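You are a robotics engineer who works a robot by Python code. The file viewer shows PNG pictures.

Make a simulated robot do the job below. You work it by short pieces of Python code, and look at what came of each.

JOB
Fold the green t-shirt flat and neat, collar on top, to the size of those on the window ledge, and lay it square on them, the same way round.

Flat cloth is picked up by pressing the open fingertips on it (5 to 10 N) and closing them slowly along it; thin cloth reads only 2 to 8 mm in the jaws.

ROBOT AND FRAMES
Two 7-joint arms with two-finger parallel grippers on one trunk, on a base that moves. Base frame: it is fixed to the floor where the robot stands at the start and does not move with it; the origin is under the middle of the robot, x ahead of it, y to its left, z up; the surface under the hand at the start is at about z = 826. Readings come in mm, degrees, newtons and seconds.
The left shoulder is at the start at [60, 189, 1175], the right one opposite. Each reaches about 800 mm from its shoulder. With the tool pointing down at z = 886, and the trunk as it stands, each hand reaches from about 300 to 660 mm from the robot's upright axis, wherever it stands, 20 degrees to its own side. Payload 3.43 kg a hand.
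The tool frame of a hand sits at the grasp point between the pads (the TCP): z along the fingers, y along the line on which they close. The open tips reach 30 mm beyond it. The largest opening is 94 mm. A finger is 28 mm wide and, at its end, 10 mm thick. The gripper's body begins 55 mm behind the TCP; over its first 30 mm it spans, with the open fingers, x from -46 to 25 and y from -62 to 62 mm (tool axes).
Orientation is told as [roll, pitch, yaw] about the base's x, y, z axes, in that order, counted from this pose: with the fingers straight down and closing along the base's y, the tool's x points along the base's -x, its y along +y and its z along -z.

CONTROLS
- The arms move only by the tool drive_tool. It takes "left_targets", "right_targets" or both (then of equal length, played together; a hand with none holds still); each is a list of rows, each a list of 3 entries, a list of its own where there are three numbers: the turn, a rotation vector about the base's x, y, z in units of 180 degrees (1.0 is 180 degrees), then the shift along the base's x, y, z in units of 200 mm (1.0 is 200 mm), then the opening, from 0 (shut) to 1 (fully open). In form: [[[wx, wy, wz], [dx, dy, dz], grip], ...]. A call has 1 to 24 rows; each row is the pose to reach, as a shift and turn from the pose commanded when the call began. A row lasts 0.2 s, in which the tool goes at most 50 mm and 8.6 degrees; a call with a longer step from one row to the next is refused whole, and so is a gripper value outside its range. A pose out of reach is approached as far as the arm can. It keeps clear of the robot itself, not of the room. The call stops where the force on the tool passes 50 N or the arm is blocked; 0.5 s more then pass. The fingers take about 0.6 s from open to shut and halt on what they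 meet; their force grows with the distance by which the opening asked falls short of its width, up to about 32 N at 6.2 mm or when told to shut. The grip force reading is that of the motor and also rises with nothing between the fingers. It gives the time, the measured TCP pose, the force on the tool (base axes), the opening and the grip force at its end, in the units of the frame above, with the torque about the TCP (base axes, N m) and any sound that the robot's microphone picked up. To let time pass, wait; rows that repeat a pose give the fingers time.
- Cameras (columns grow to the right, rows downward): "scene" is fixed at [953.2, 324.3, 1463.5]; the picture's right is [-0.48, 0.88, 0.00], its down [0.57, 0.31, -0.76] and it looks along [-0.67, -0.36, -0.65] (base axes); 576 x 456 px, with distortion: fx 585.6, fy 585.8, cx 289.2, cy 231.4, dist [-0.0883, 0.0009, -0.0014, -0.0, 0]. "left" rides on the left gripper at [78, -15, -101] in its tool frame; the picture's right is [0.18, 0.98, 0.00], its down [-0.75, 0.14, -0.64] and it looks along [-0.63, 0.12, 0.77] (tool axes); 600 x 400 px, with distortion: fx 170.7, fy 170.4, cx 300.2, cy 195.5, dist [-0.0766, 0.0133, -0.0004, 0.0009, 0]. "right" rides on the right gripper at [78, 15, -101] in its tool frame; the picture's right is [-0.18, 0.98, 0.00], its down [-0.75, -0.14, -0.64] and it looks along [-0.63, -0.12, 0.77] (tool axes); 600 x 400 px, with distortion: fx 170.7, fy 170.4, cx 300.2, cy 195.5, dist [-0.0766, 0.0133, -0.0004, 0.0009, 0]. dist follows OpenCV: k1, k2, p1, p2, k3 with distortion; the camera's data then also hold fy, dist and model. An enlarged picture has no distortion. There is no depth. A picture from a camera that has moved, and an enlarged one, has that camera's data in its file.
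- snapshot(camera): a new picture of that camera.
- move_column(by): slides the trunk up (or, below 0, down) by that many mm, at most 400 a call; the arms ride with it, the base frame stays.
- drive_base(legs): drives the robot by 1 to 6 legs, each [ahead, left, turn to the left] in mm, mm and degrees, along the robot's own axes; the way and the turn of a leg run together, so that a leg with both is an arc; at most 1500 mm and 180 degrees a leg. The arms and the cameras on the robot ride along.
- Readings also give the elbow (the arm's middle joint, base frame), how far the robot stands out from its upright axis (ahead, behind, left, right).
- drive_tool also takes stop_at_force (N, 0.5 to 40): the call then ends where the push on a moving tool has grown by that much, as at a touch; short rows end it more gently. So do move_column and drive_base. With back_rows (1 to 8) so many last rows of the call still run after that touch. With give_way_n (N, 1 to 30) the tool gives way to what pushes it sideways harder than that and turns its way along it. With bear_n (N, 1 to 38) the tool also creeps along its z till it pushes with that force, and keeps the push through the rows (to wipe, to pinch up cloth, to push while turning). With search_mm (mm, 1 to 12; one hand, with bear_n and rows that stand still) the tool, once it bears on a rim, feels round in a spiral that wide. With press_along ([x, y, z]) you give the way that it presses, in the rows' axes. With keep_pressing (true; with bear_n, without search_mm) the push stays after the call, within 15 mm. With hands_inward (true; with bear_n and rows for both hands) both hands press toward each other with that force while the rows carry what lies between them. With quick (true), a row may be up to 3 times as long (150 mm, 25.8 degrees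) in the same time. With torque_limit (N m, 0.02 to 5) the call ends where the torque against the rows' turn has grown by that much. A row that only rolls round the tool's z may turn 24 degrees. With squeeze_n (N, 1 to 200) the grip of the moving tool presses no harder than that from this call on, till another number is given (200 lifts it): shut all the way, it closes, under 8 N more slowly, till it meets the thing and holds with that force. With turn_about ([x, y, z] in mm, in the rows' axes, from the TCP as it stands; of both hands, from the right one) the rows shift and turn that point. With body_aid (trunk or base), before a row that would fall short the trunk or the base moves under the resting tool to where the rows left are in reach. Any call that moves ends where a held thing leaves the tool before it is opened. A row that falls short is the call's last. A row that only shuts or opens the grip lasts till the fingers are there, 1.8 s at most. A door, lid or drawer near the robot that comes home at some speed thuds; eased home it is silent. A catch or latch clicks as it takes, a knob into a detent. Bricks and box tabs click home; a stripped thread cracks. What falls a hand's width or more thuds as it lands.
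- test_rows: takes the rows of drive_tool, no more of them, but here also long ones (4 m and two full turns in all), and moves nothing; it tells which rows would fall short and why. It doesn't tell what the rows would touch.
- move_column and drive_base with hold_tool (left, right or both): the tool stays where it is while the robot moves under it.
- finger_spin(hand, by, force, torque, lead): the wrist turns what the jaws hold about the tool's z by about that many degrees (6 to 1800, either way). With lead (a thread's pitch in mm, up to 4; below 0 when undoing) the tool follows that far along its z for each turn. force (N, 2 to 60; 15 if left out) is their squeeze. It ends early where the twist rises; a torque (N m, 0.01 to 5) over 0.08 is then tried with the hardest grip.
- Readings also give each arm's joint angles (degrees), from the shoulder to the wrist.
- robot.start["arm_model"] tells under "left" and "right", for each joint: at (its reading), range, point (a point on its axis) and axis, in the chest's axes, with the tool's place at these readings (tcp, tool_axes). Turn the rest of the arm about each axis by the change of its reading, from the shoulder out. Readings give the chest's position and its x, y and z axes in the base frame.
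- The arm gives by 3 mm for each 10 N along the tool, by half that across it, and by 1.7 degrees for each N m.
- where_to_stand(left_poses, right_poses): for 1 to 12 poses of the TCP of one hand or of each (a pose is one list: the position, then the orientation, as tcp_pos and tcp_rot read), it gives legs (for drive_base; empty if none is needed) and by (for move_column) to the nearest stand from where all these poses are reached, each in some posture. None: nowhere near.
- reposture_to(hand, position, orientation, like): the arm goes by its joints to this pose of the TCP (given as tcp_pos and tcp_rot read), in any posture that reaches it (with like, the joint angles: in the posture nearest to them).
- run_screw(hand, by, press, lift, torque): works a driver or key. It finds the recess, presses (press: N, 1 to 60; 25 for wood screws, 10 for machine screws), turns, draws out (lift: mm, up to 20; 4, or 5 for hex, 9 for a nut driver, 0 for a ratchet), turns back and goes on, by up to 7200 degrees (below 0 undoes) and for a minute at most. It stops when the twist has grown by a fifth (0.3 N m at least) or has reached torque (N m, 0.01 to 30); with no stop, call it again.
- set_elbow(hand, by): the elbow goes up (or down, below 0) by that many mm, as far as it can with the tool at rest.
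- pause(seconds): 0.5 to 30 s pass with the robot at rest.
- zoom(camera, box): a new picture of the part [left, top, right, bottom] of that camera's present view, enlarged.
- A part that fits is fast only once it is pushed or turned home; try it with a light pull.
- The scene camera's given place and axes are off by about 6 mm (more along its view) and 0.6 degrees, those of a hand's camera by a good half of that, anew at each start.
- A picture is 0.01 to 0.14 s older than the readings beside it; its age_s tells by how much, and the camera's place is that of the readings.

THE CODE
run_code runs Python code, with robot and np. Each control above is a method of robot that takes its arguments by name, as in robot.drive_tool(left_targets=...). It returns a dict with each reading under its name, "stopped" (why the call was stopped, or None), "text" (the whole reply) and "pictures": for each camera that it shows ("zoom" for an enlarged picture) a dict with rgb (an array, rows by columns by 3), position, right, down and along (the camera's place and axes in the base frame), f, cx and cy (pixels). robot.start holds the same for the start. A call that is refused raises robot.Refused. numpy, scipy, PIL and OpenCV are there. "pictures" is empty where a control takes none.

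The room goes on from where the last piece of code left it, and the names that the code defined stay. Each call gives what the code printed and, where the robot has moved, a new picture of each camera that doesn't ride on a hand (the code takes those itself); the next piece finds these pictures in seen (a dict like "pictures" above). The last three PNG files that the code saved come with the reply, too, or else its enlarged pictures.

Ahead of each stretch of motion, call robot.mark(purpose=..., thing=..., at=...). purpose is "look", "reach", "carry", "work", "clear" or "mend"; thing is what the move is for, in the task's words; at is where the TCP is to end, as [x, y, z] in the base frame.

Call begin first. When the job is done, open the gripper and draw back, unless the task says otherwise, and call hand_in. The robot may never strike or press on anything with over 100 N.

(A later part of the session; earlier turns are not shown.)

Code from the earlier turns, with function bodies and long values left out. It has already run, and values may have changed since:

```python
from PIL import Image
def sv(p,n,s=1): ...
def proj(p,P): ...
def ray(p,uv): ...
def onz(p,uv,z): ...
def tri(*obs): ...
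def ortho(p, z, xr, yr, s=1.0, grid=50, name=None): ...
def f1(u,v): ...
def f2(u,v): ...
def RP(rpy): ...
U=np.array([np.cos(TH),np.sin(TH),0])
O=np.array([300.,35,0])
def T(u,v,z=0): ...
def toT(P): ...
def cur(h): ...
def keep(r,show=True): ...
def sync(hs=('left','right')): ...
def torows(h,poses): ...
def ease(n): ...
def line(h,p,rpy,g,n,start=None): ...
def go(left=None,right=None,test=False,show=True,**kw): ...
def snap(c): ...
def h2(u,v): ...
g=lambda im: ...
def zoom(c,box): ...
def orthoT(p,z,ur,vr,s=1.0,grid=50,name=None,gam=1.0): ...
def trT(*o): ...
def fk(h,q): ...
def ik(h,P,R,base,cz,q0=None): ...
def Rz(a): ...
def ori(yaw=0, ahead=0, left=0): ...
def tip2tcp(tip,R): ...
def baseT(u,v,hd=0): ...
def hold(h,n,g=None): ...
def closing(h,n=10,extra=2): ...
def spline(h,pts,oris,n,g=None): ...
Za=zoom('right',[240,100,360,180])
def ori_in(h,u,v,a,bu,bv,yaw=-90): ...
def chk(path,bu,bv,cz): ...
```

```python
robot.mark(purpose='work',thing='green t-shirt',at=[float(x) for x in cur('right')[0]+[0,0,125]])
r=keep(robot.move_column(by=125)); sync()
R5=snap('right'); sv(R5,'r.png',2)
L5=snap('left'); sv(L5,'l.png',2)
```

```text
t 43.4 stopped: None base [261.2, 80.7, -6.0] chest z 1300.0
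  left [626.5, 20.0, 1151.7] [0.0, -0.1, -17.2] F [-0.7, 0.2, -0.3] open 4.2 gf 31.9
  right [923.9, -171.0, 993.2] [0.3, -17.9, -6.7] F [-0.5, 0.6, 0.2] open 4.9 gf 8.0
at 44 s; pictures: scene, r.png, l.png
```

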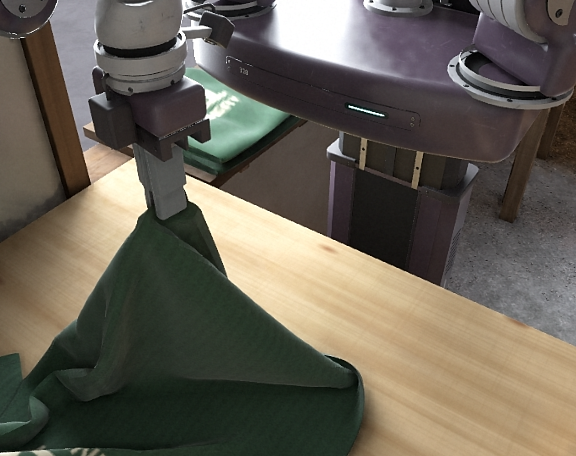

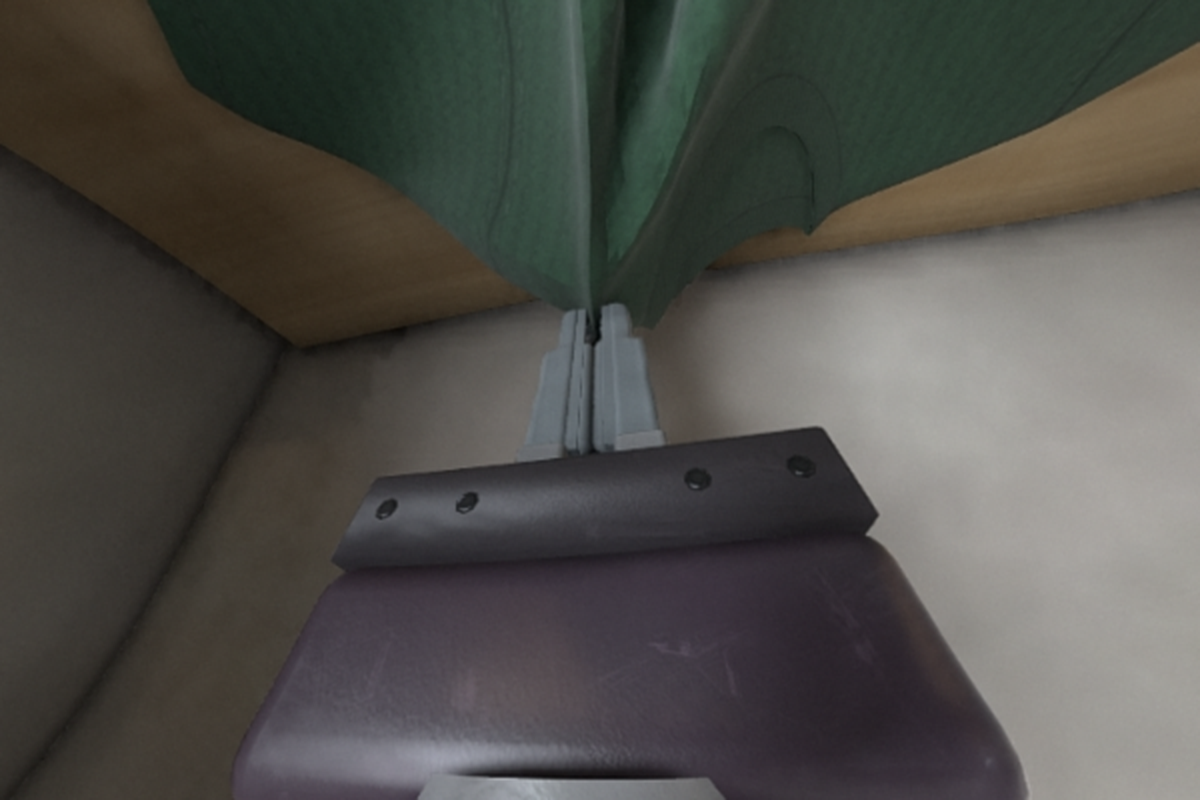

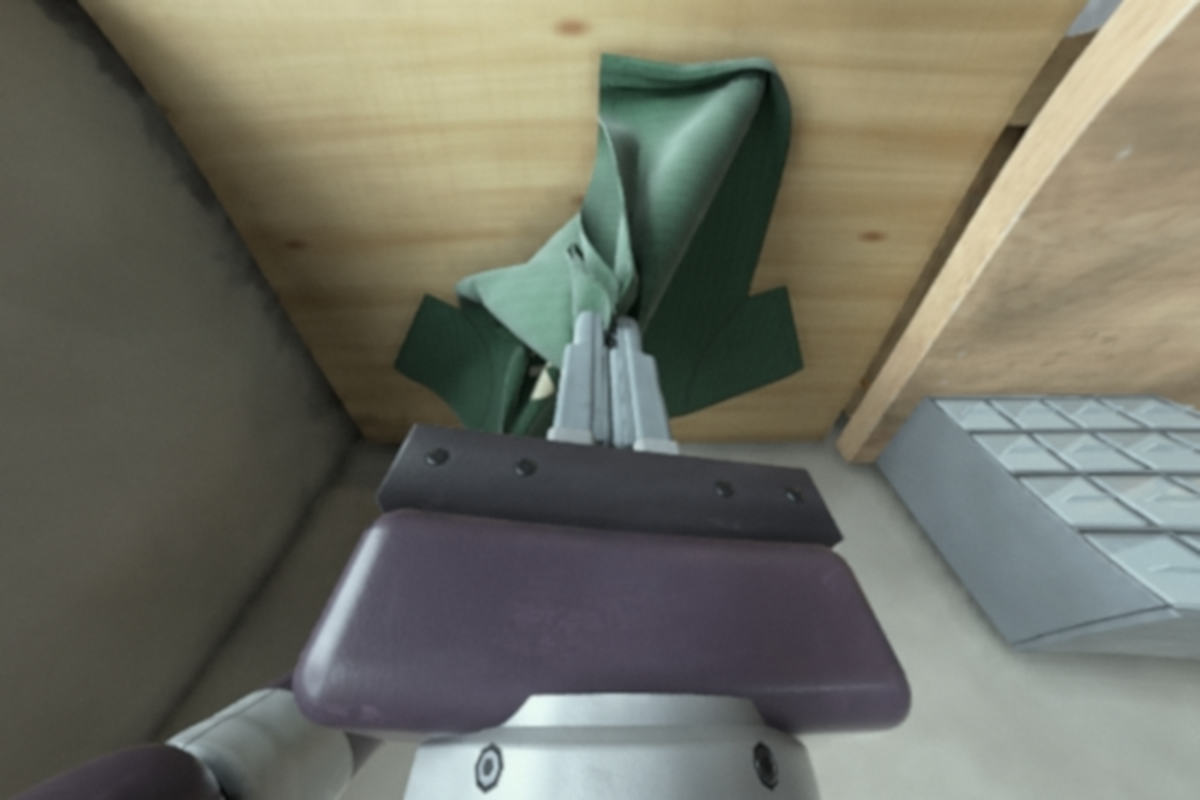

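```python
def tipof(p,R): return np.asarray(p)+30*R.apply([0,0,-1])
BU,BV=-43.6,41.1
RL,_=ori_in('left',336,275,25,BU,BV); RR,_=ori_in('right',336,-330,25,BU,BV)
Lp=spline('left',[tip2tcp(T(305,130,1265),ori(-45,10)),tip2tcp(T(336,275,1350),RL)],[ori(-45,10),RL],20)
Rp=spline('right',[tip2tcp(T(600,-215,1215),ori(-42,24,-8)),tip2tcp(T(336,-330,1350),RR)],[ori(-42,24,-8),RR],20)
print([int(np.linalg.norm(tipof(*a[:2])-tipof(*b[:2]))) for a,b in zip(Lp,Rp)])
r=go(Lp,Rp,test=True)
if 'every row' in r['text']:
    robot.mark(purpose='work',thing='green t-shirt',at=[float(x) for x in Rp[-1][0]])
    r=go(Lp,Rp)
    print(r['left_joint angles'],r['right_joint angles'])
    R5=snap('right'); sv(R5,'r.png',2)
    L5=snap('left'); sv(L5,'l.png',2)
```

```text
[396, 399, 402, 405, 409, 415, 421, 429, 439, 450, 461, 472, 484, 498, 514, 532, 551, 570, 589, 604]
every row is in reach
t 49.0 stopped: None base [261.2, 80.7, -6.0] chest z 1303.2
  left [650.9, 270.5, 1378.1] [24.9, 3.7, -96.3] F [-0.7, -0.9, -0.8] open 4.2 gf 31.8
  right [584.6, -321.3, 1377.3] [24.7, -15.6, -96.2] F [0.0, 0.7, -0.3] open 4.6 gf 7.9
  >> ["left joints allow a turn about the tool's z of: [70.0, -270.0]", "right joints allow a turn about the tool's z of: [110.0, -230.0]"]
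[8.7, -15.8, 3.1, 121.6, 0.5, 46.0, -99.8] [29.3, -15.4, 12.7, 112.7, -0.7, 41.1, 57.6]
at 49 s; pictures: scene, r.png, l.png
```

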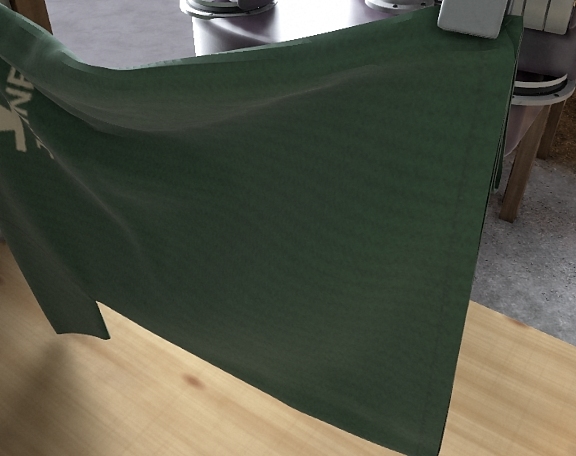

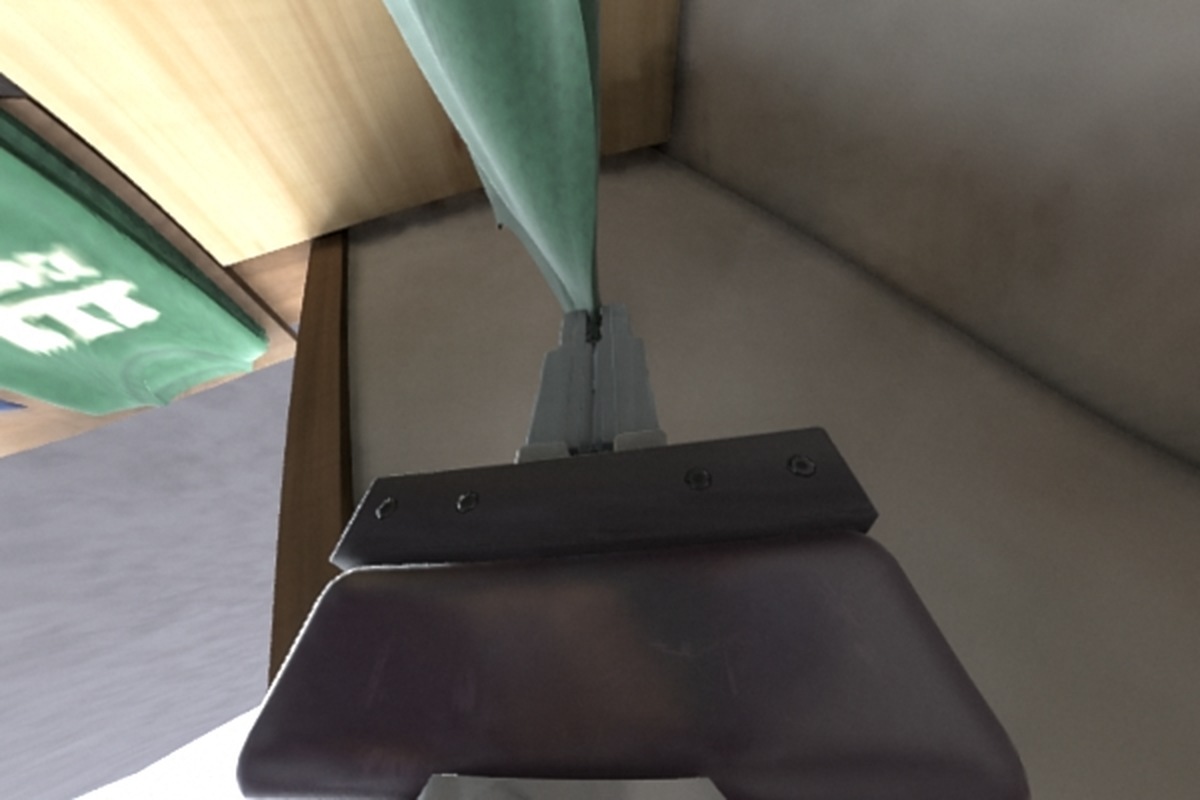

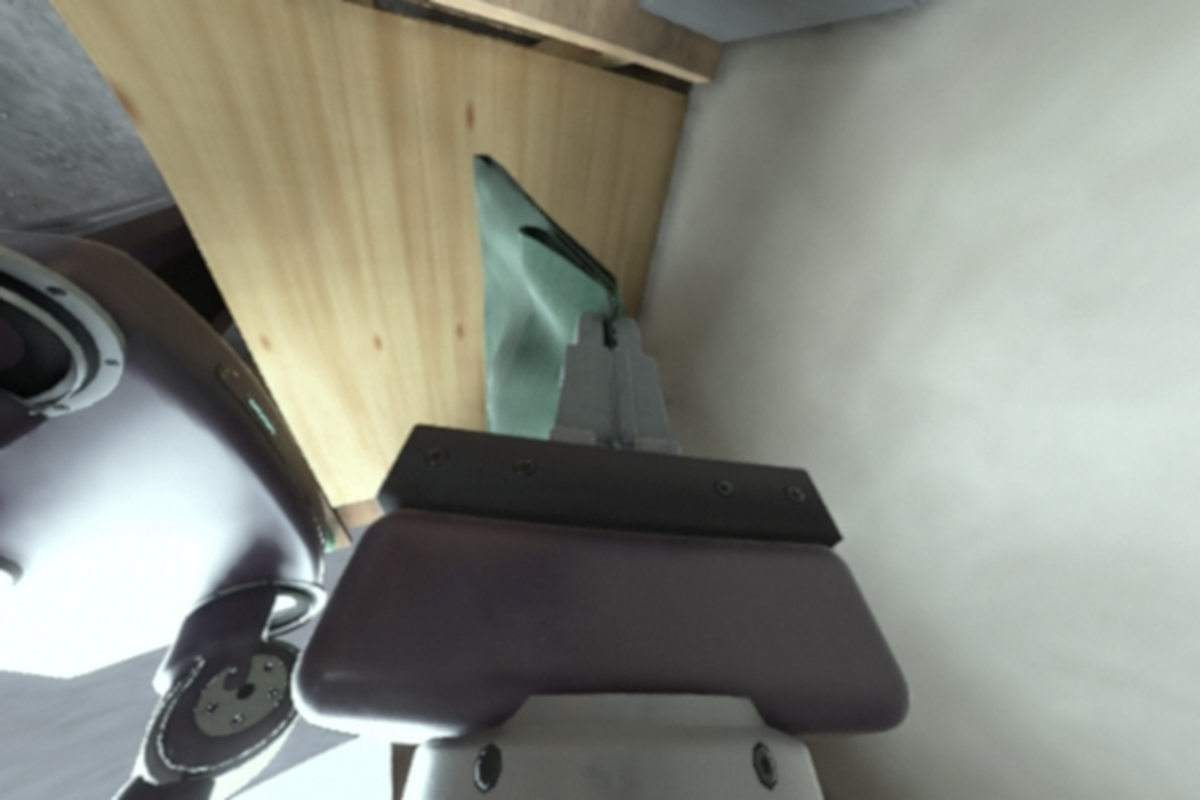

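```python
robot.mark(purpose='carry',thing='green t-shirt',at=[float(x) for x in cur('right')[0]-226*U])
r=keep(robot.drive_base(legs=[[-226,0,0]])); sync()
bT=toT([*r['robot x, y, heading'][:2],0]); BU,BV=bT[:2]
print(bT,toT(tipof(*cur('left'))),toT(tipof(*cur('right'))))
def pair(u,z,a,vl,vr,dz=0,du=0):
    RL,_=ori_in('left',u,vl,a,BU,BV); RR,_=ori_in('right',u,vr,a,BU,BV)
    return (tip2tcp(T(u,vl,z),RL),RL),(tip2tcp(T(u+du,vr,z+dz),RR),RR)
l,rr=pair(110,1350,25,283,-340)
robot.mark(purpose='work',thing='green t-shirt',at=[float(x) for x in rr[0]])
r=go(line('left',l[0],l[1],0,4),line('right',rr[0],rr[1],0,4))
print(toT(tipof(*cur('left'))),toT(tipof(*cur('right'))))
S=snap('scene'); sv(S,'s.png',2)
```

```text
t 51.7 stopped: None base [34.2, 103.0, -6.1] chest z 1303.2
  left [424.1, 295.3, 1377.7] [25.0, 3.6, -96.3] F [-1.0, -0.3, -0.2] open 4.2 gf 32.0
  right [357.7, -297.0, 1378.1] [24.8, -15.6, -96.2] F [-0.2, 0.6, -0.5] open 4.6 gf 7.7
[-271.7   37.9    0. ] [ 107.   274.2 1350.6] [ 107.  -330.8 1351.9]
t 52.9 stopped: None base [34.3, 102.9, -6.1] chest z 1305.9
  left [430.4, 302.4, 1376.4] [24.9, 4.8, -96.1] F [-0.4, -0.8, -0.3] open 4.2 gf 31.9
  right [361.4, -307.0, 1375.5] [25.0, -15.9, -96.2] F [0.2, 0.8, -0.2] open 4.6 gf 7.4
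  >> ["left joints allow a turn about the tool's z of: [70.0, -270.0]", "right joints allow a turn about the tool's z of: [110.0, -220.0]"]
[ 112.4  282.6 1349.3] [ 111.8 -340.4 1349.4]
at 53 s; pictures: scene, s.png
```

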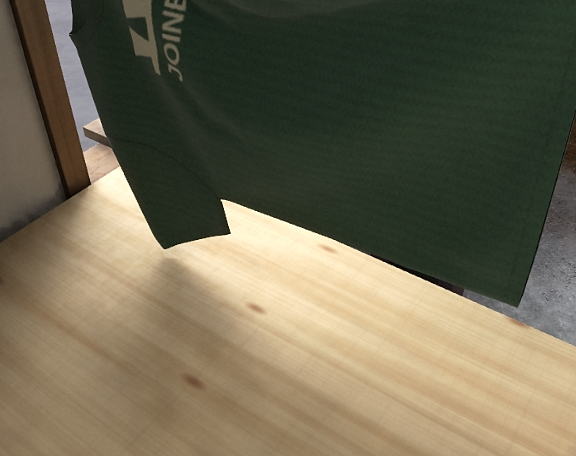

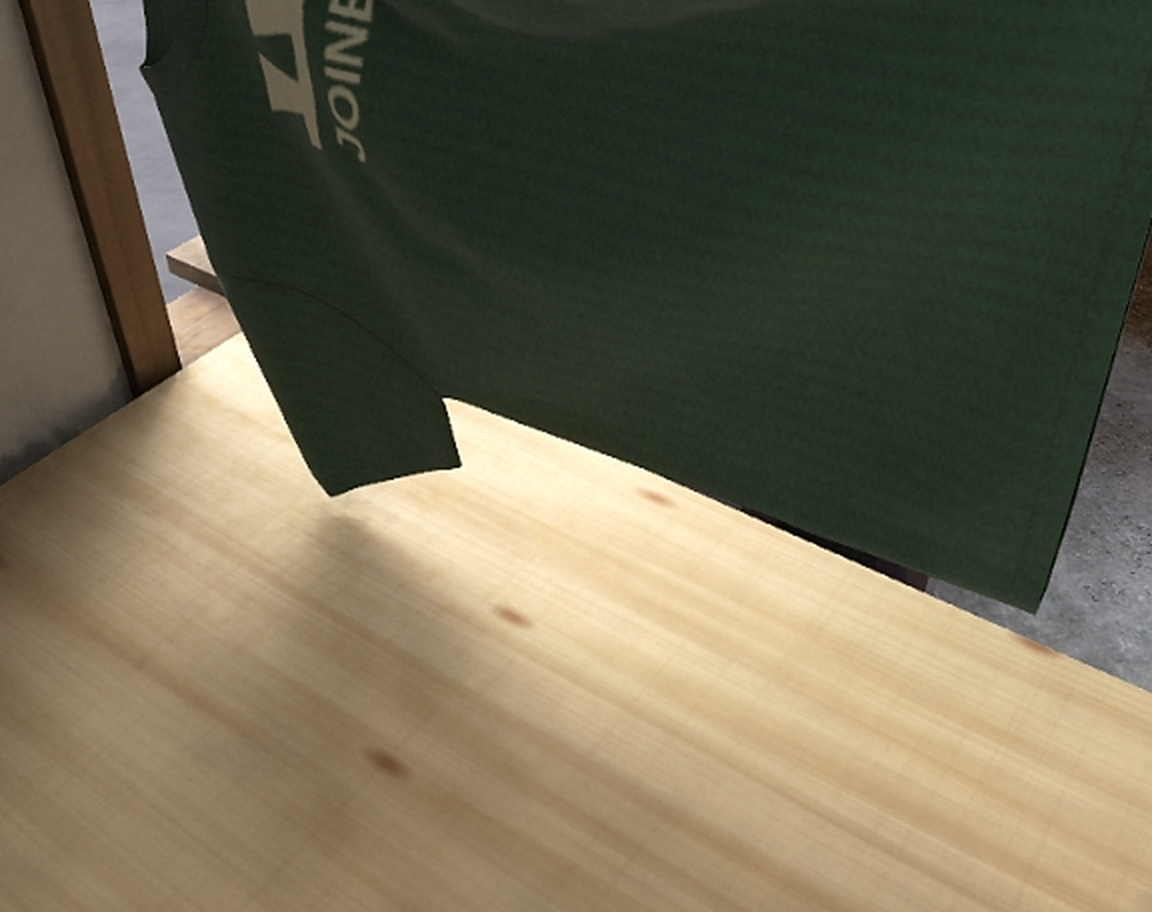

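```python
def onu(p,uv,u):
    d=ray(p,uv); o=p['position']; t=(u-(o-O)@U)/(d@U); return toT(o+t*d)
for n,uv in [('sleeve tip',(331,496)),('sleeve c2',(461,466)),('pit',(443,397)),('hem',(1037,613)),('collar tip',(141,66))]:
    print(n,onu(S,h2(*uv),112),onu(S,h2(*uv),120))
L5=snap('left'); sv(L5,'l.png',2)
R5=snap('right'); sv(R5,'r.png',2)
```

```text
sleeve tip [ 112.  -262.   767.2] [ 120.  -252.2  778.2]
sleeve c2 [ 112.  -102.8  880.7] [120.  -95.5 890. ]
pit [ 112.  -114.8  941.7] [ 120.  -107.3  950. ]
hem [112.  320.4 980.2] [120.  321.1 987.8]
collar tip [ 112.  -393.3 1132.3] [ 120.  -381.4 1137.6]
at 55 s; pictures: l.png, r.png
```

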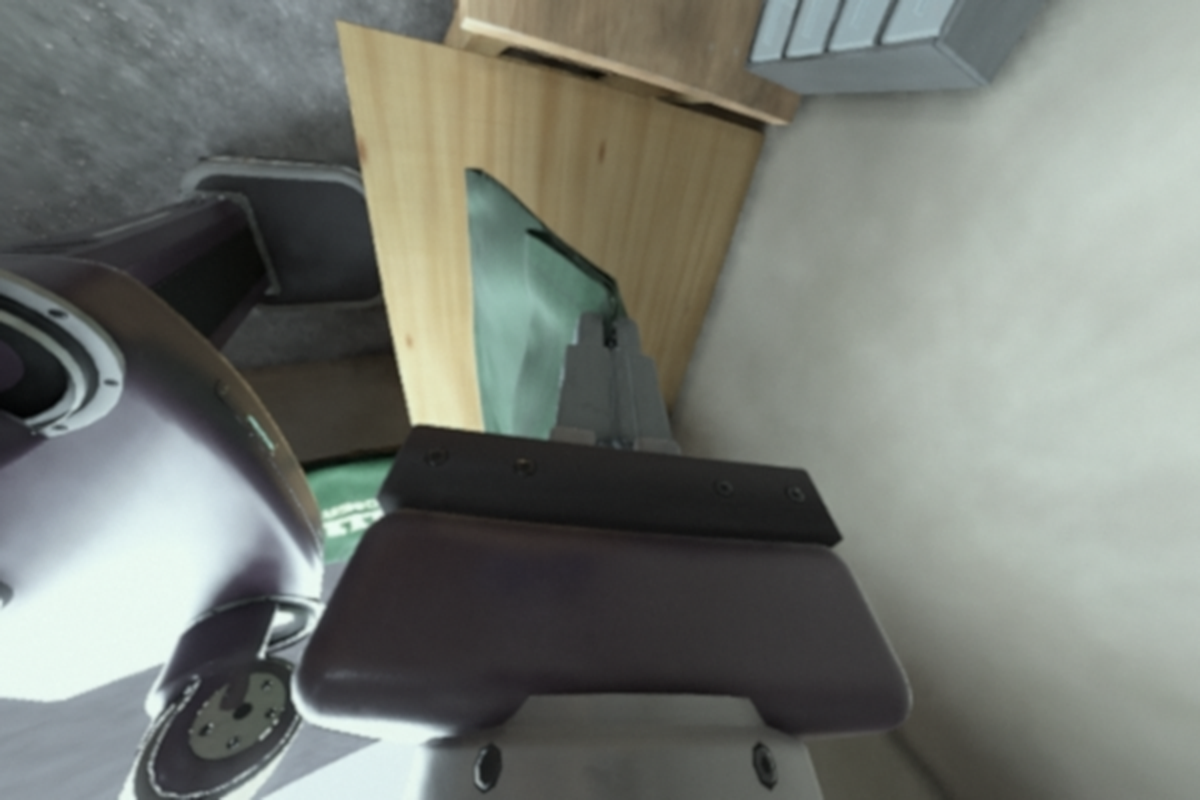

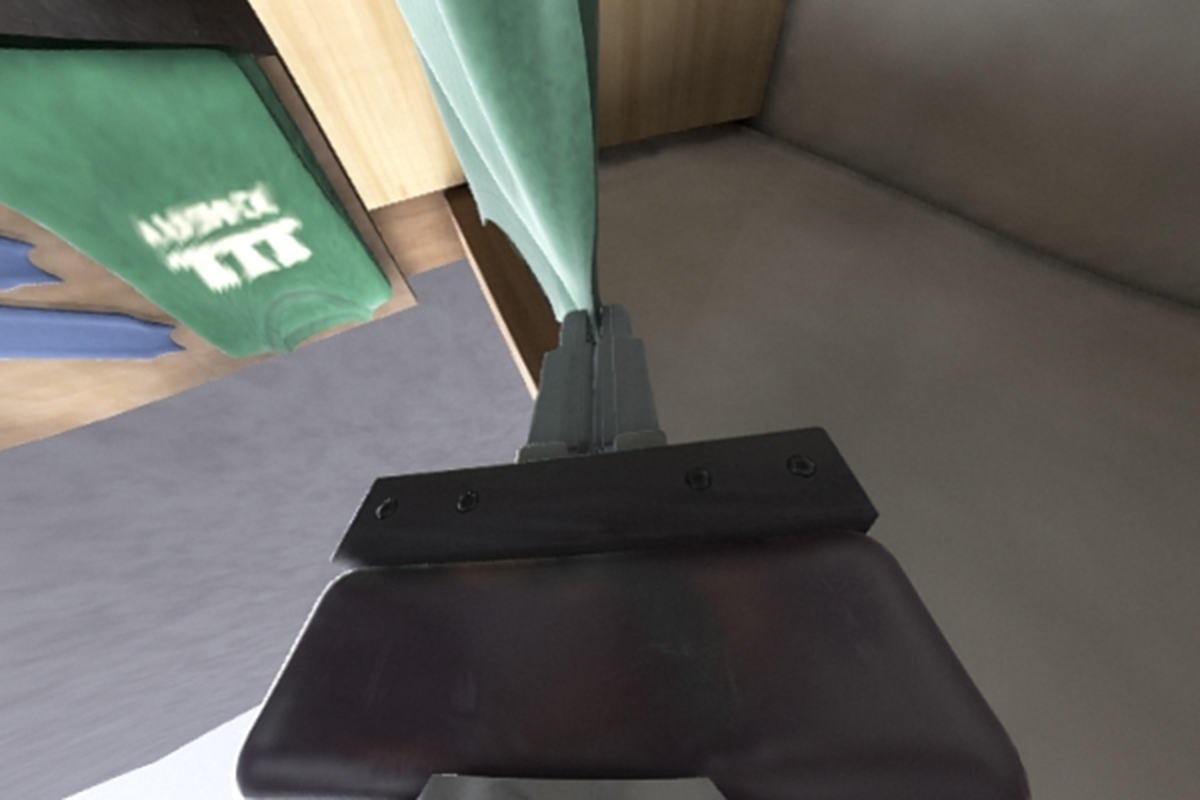

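```python
def path2(way,n):
    # way: (u,z,tilt,vl,vr) of the finger tips
    ps=[pair(*w) for w in way]
    return spline('left',[p[0][0] for p in ps],[p[0][1] for p in ps],n),spline('right',[p[1][0] for p in ps],[p[1][1] for p in ps],n)
Lp,Rp=path2([(125,1330,25,287,-344),(200,1292,25,288,-345),(295,1222,25,288,-345)],12)
robot.mark(purpose='work',thing='green t-shirt',at=[float(x) for x in Rp[-1][0]])
r=go(Lp,Rp)
print(toT(tipof(*cur('left'))),toT(tipof(*cur('right'))))
S=snap('scene'); sv(S,'s.png',2)
L5=snap('left'); sv(L5,'l.png',2)
R5=snap('right'); sv(R5,'r.png',2)
```

```text
t 58.9 stopped: None base [34.3, 102.9, -6.1] chest z 1305.7
  left [614.8, 288.0, 1249.0] [25.0, 3.5, -96.4] F [-0.5, -0.8, -0.6] open 4.2 gf 31.9
  right [544.6, -335.1, 1248.0] [24.9, -10.2, -96.5] F [0.0, 0.8, -0.5] open 4.6 gf 7.3
  >> ["left joints allow a turn about the tool's z of: [70.0, -270.0]", "right joints allow a turn about the tool's z of: [100.0, -240.0]"]
[ 297.3  288.2 1221.9] [ 297.  -345.4 1221.2]
at 60 s; pictures: scene, s.png, l.png, r.png
```

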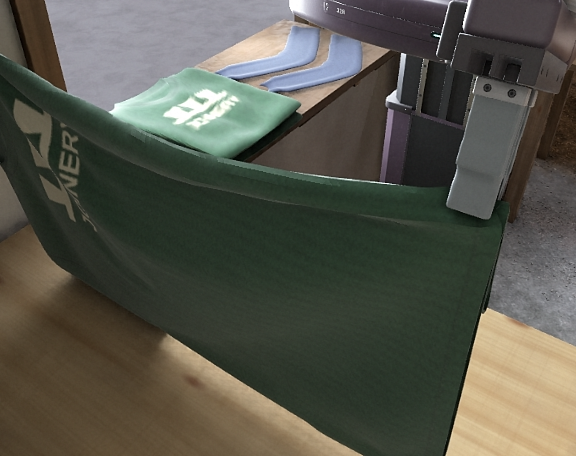

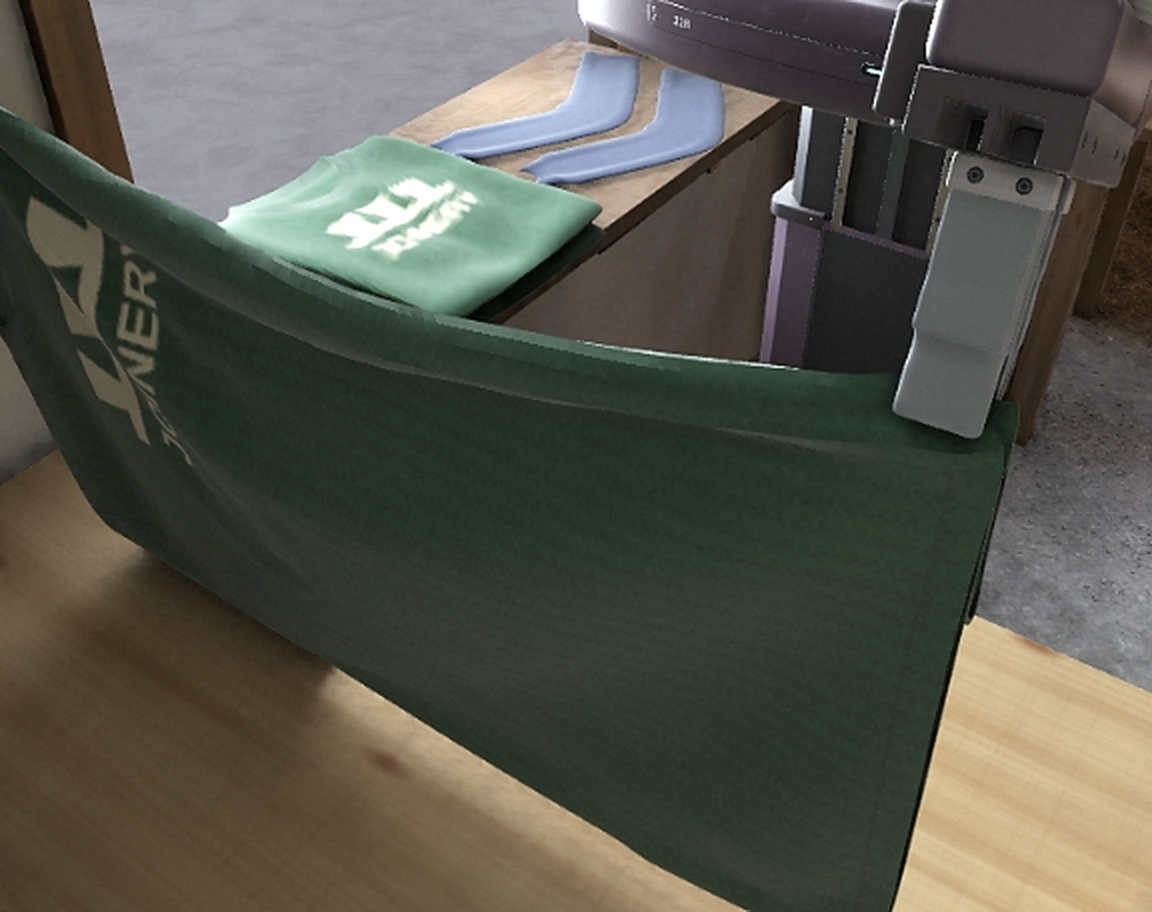

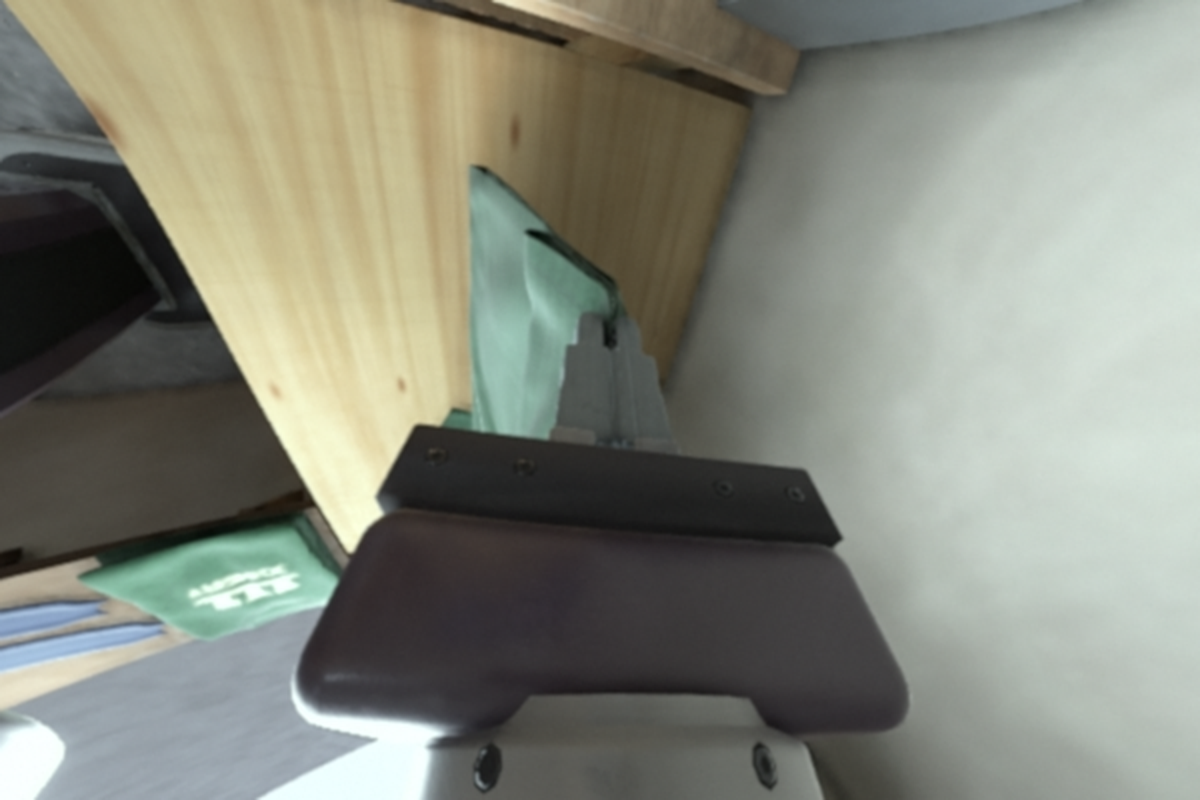

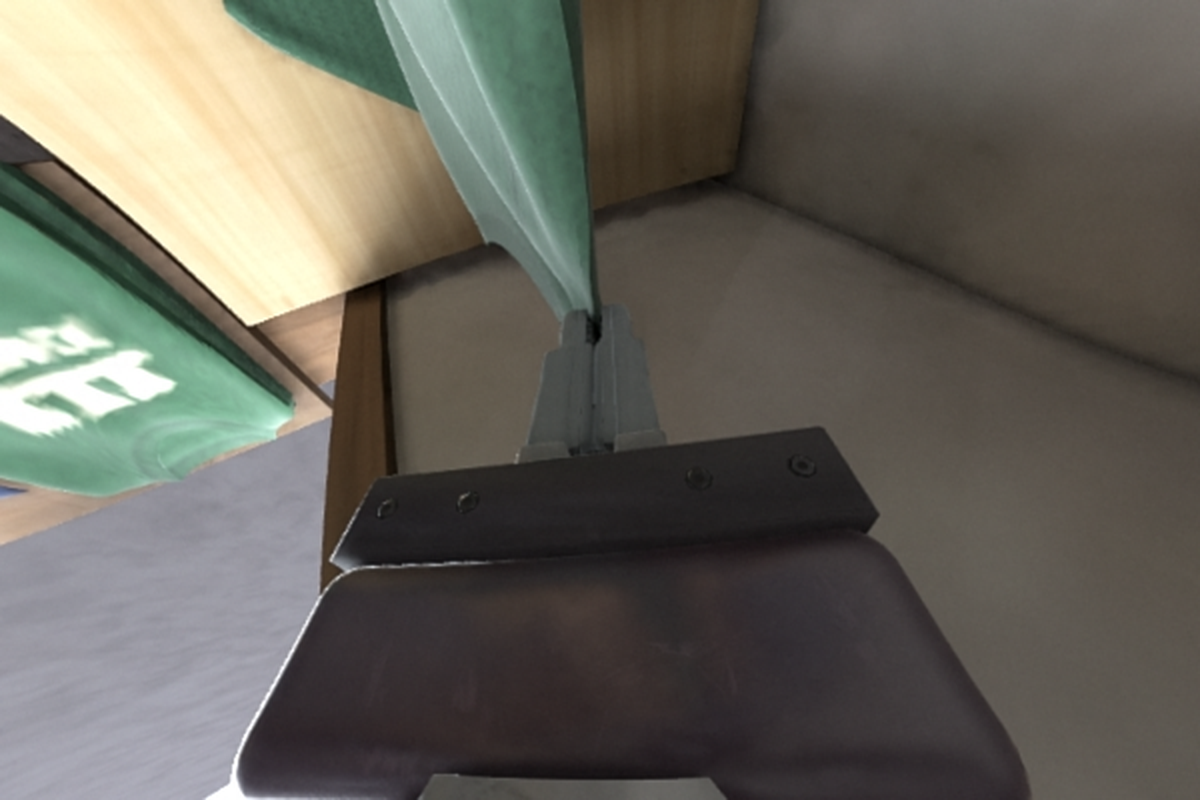

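```python
for uv in [(0,105),(130,187),(230,237),(430,315),(580,341),(700,360),(820,370),(890,372),(1017,403),(975,437)]:
    print(uv,onu(S,h2(*uv),292))
print('seam',[onu(S,h2(*uv),297) for uv in [(335,665),(500,765),(650,860),(745,910)]])
print('sleeve tip',toT(onz(R5,h2(224,8),826)),toT(onz(R5,h2(415,110),826)),'sleeve c2',toT(onz(L5,h2(452,408),826)))
print('hem corner',[toT(onz(L5,h2(472,167),z)) for z in (845,855)])
Za=zoom('right',[240,100,360,180]); Image.fromarray(g(Za['rgb'])).resize((1200,800),Image.LANCZOS).save('z1.png')
Zb=zoom('left',[200,70,380,230]); Image.fromarray(g(Zb['rgb'])).resize((1200,800),Image.LANCZOS).save('z2.png')
```

```text
(0, 105) [ 292.  -272.4 1196.4]
(130, 187) [ 292.  -160.4 1175.6]
(230, 237) [ 292.   -82.3 1169.8]
(430, 315) [ 292.    51.3 1172.6]
(580, 341) [ 292.   133.6 1190.9]
(700, 360) [ 292.   189.4 1204.2]
(820, 370) [ 292.   237.6 1219.6]
(890, 372) [ 292.   262.7 1229.3]
(1017, 403) [ 292.   306.2 1235.2]
(975, 437) [ 292.   296.1 1216.3]
seam [array([297. , -62.8, 854.8]), array([297. ,  77.2, 856.4]), array([297. , 187. , 851.8]), array([297. , 249.3, 858.6])]
sleeve tip [ 156.5 -195.8  826. ] [ 271.5 -286.6  826. ] sleeve c2 [246.3 -66.6 826. ]
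hem corner [array([298.2, 316.2, 845. ]), array([296.8, 317. , 855. ])]
at 60 s; pictures: z1.png, z2.png
```

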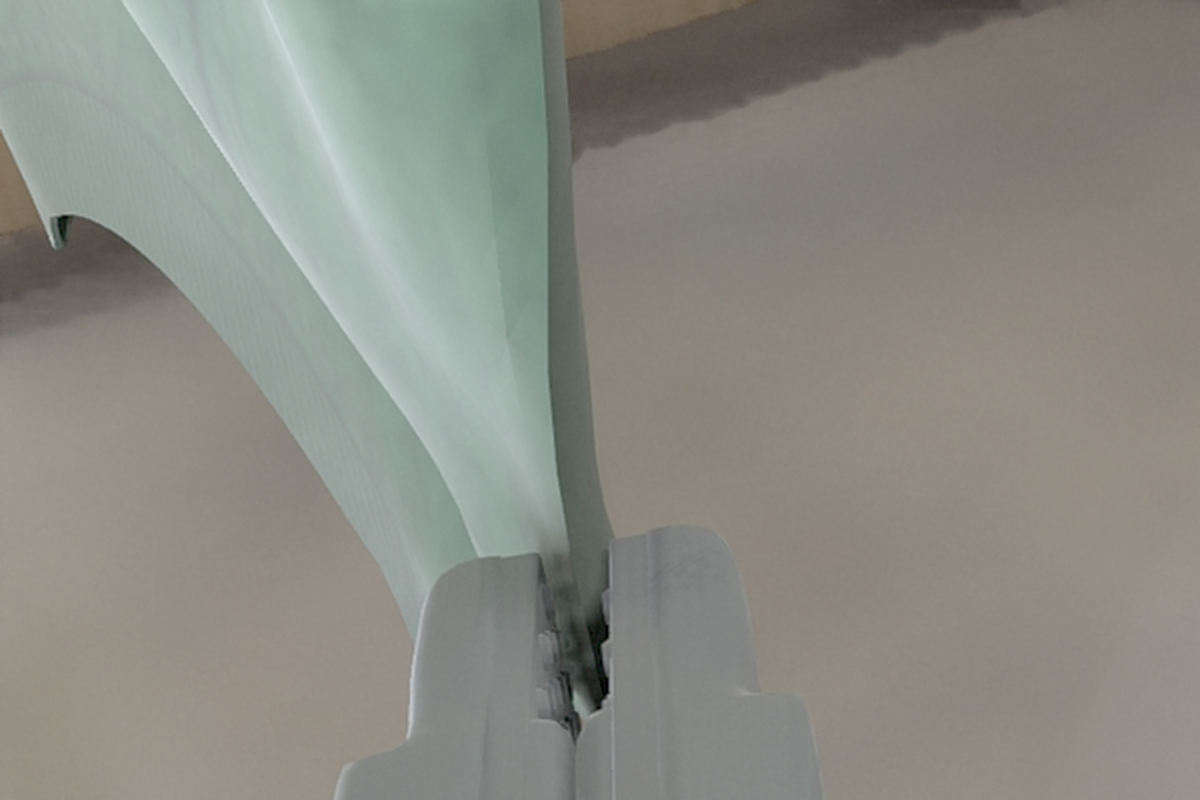

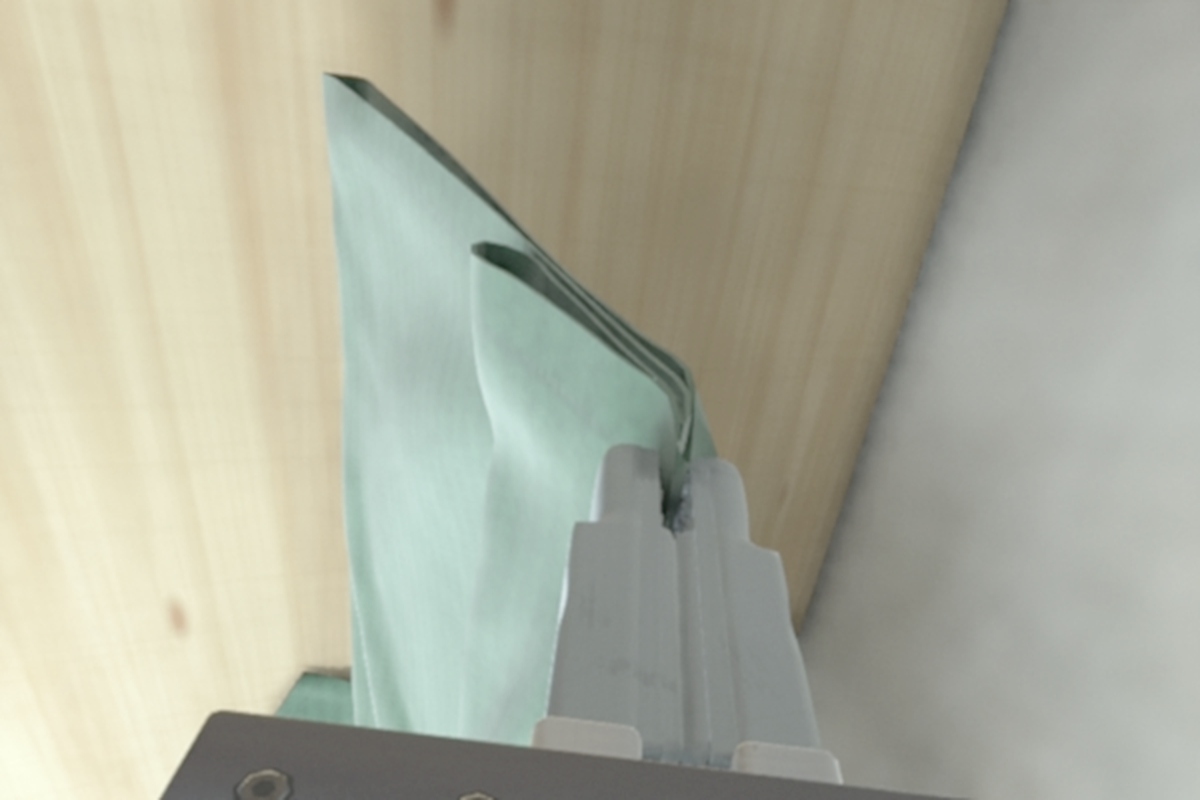

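```python
Lp,Rp=path2([(312,1197,25,294,-351),(372,1156,25,294,-351),(422,1103,25,294,-351)],9)
r=go(Lp,Rp,test=True)
if 'every row' in r['text']:
    robot.mark(purpose='work',thing='green t-shirt',at=[float(x) for x in Rp[-1][0]])
    r=go(Lp,Rp)
    print(toT(tipof(*cur('left'))),toT(tipof(*cur('right'))))
    S=snap('scene')
    L5=snap('left'); sv(L5,'l.png',2)
    R5=snap('right'); sv(R5,'r.png',2)
    orthoT(L5,828,(100,550),(-200,400),2,50,'c.png',0.8)
```

```text
every row is in reach
t 62.8 stopped: None base [34.3, 102.9, -6.1] chest z 1305.9
  left [741.0, 279.7, 1129.8] [24.9, 3.0, -96.4] F [-0.9, -0.8, -0.1] open 4.2 gf 32.5
  right [669.9, -356.3, 1128.8] [25.0, -8.3, -96.5] F [0.0, 0.7, -0.3] open 4.6 gf 7.1
  >> ["left joints allow a turn about the tool's z of: [70.0, -270.0]", "right joints allow a turn about the tool's z of: [100.0, -240.0]"]
[ 423.6  293.8 1102.6] [ 423.9 -351.6 1101.9]
at 63 s; pictures: scene, l.png, r.png, c.png
```

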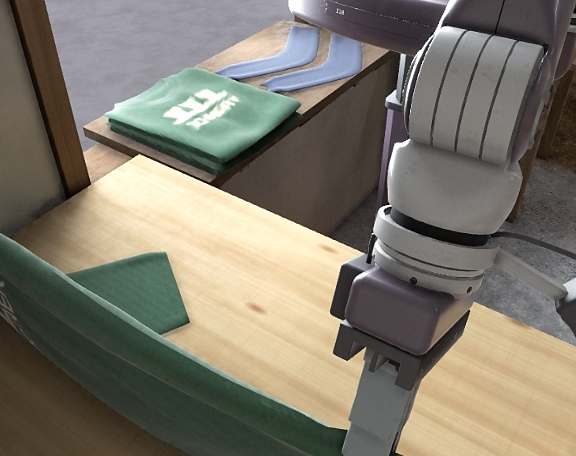

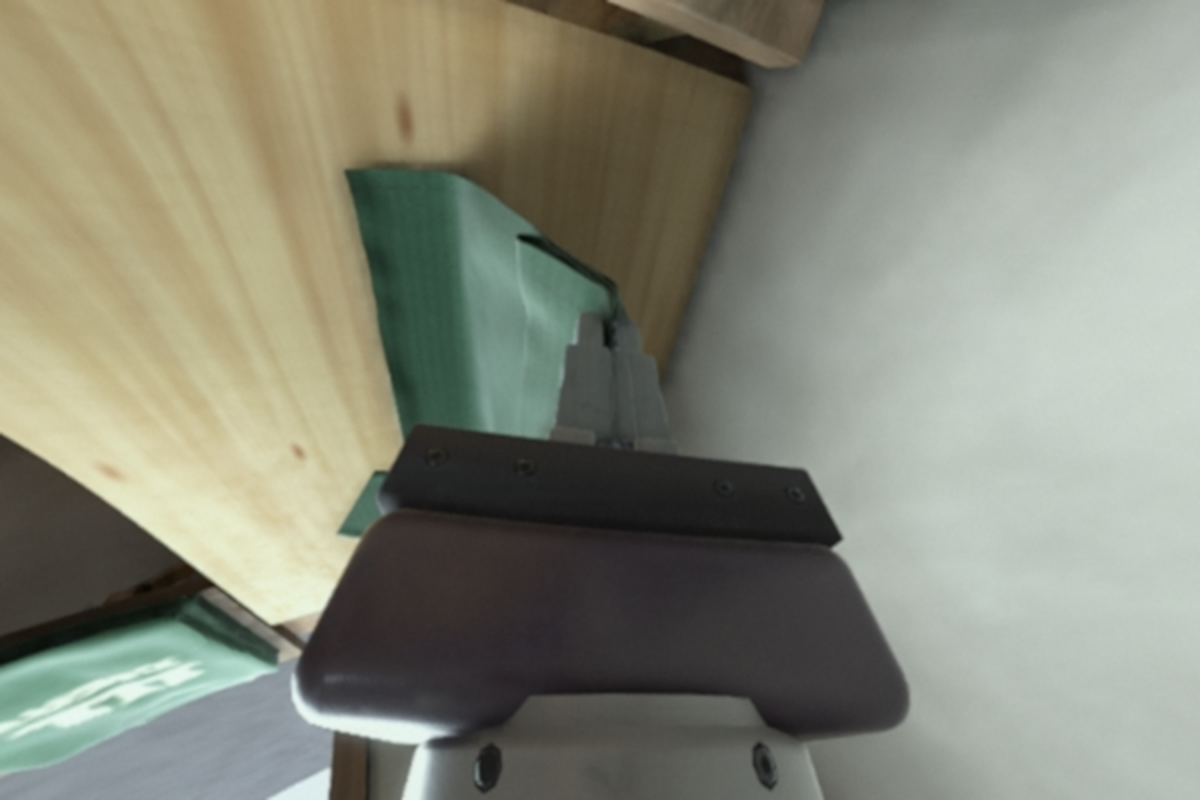

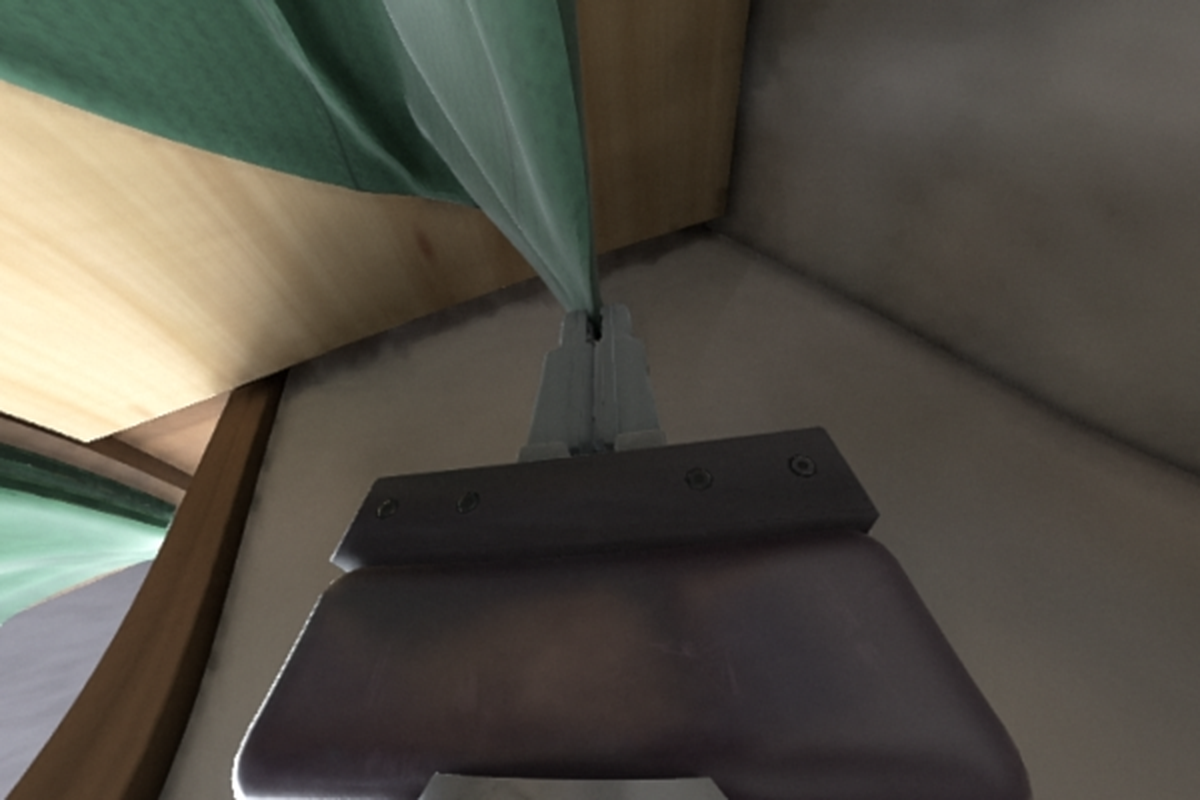

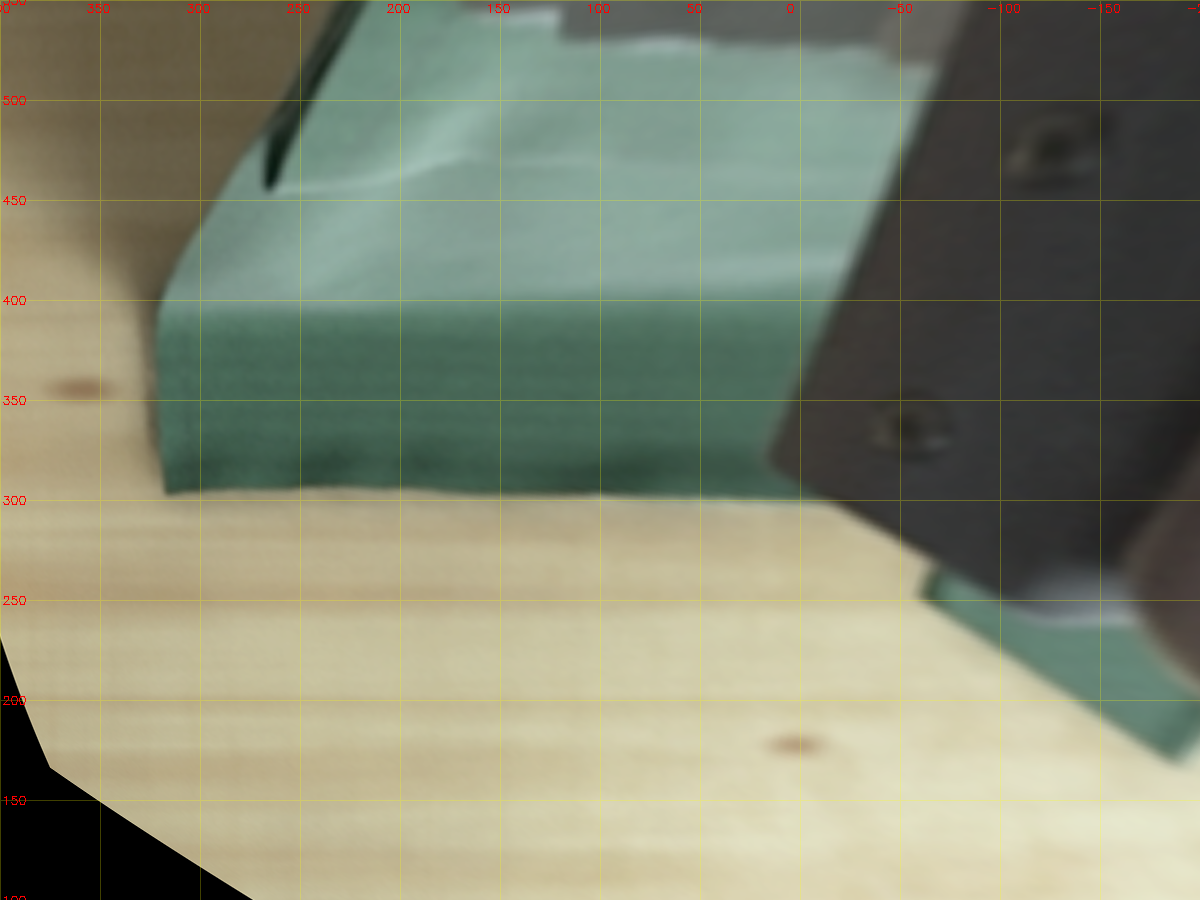

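```python
Zc=zoom('right',[240,100,360,180]); Image.fromarray(g(Zc['rgb'])).resize((1200,800),Image.LANCZOS).save('z1.png')
orthoT(R5,828,(100,550),(-470,-100),2.4,50,'c.png',0.7)
for uv in [(0,233),(67,280),(160,335),(250,385),(300,410),(345,428)]:
    print(uv,onu(S,uv,418))
print(toT(onz(S,(166,251.5),828)),toT(onz(S,(189,321),828)))
Zd=zoom('scene',[0,220,300,456]); Image.fromarray(g(Zd['rgb'])).resize((1152,912),Image.LANCZOS).save('z2.png')
```

```text
(0, 233) [ 418.  -148.2 1072.9]
(67, 280) [ 418.   -39.9 1066.7]
(160, 335) [ 418.    86.6 1073.9]
(250, 385) [ 418.   184.4 1082.5]
(300, 410) [ 418.   230.8 1089.6]
(345, 428) [ 418.   268.3 1100.6]
[ 162.  -200.3  828. ] [249.8 -70.4 828. ]
at 64 s; pictures: z1.png, c.png, z2.png
```

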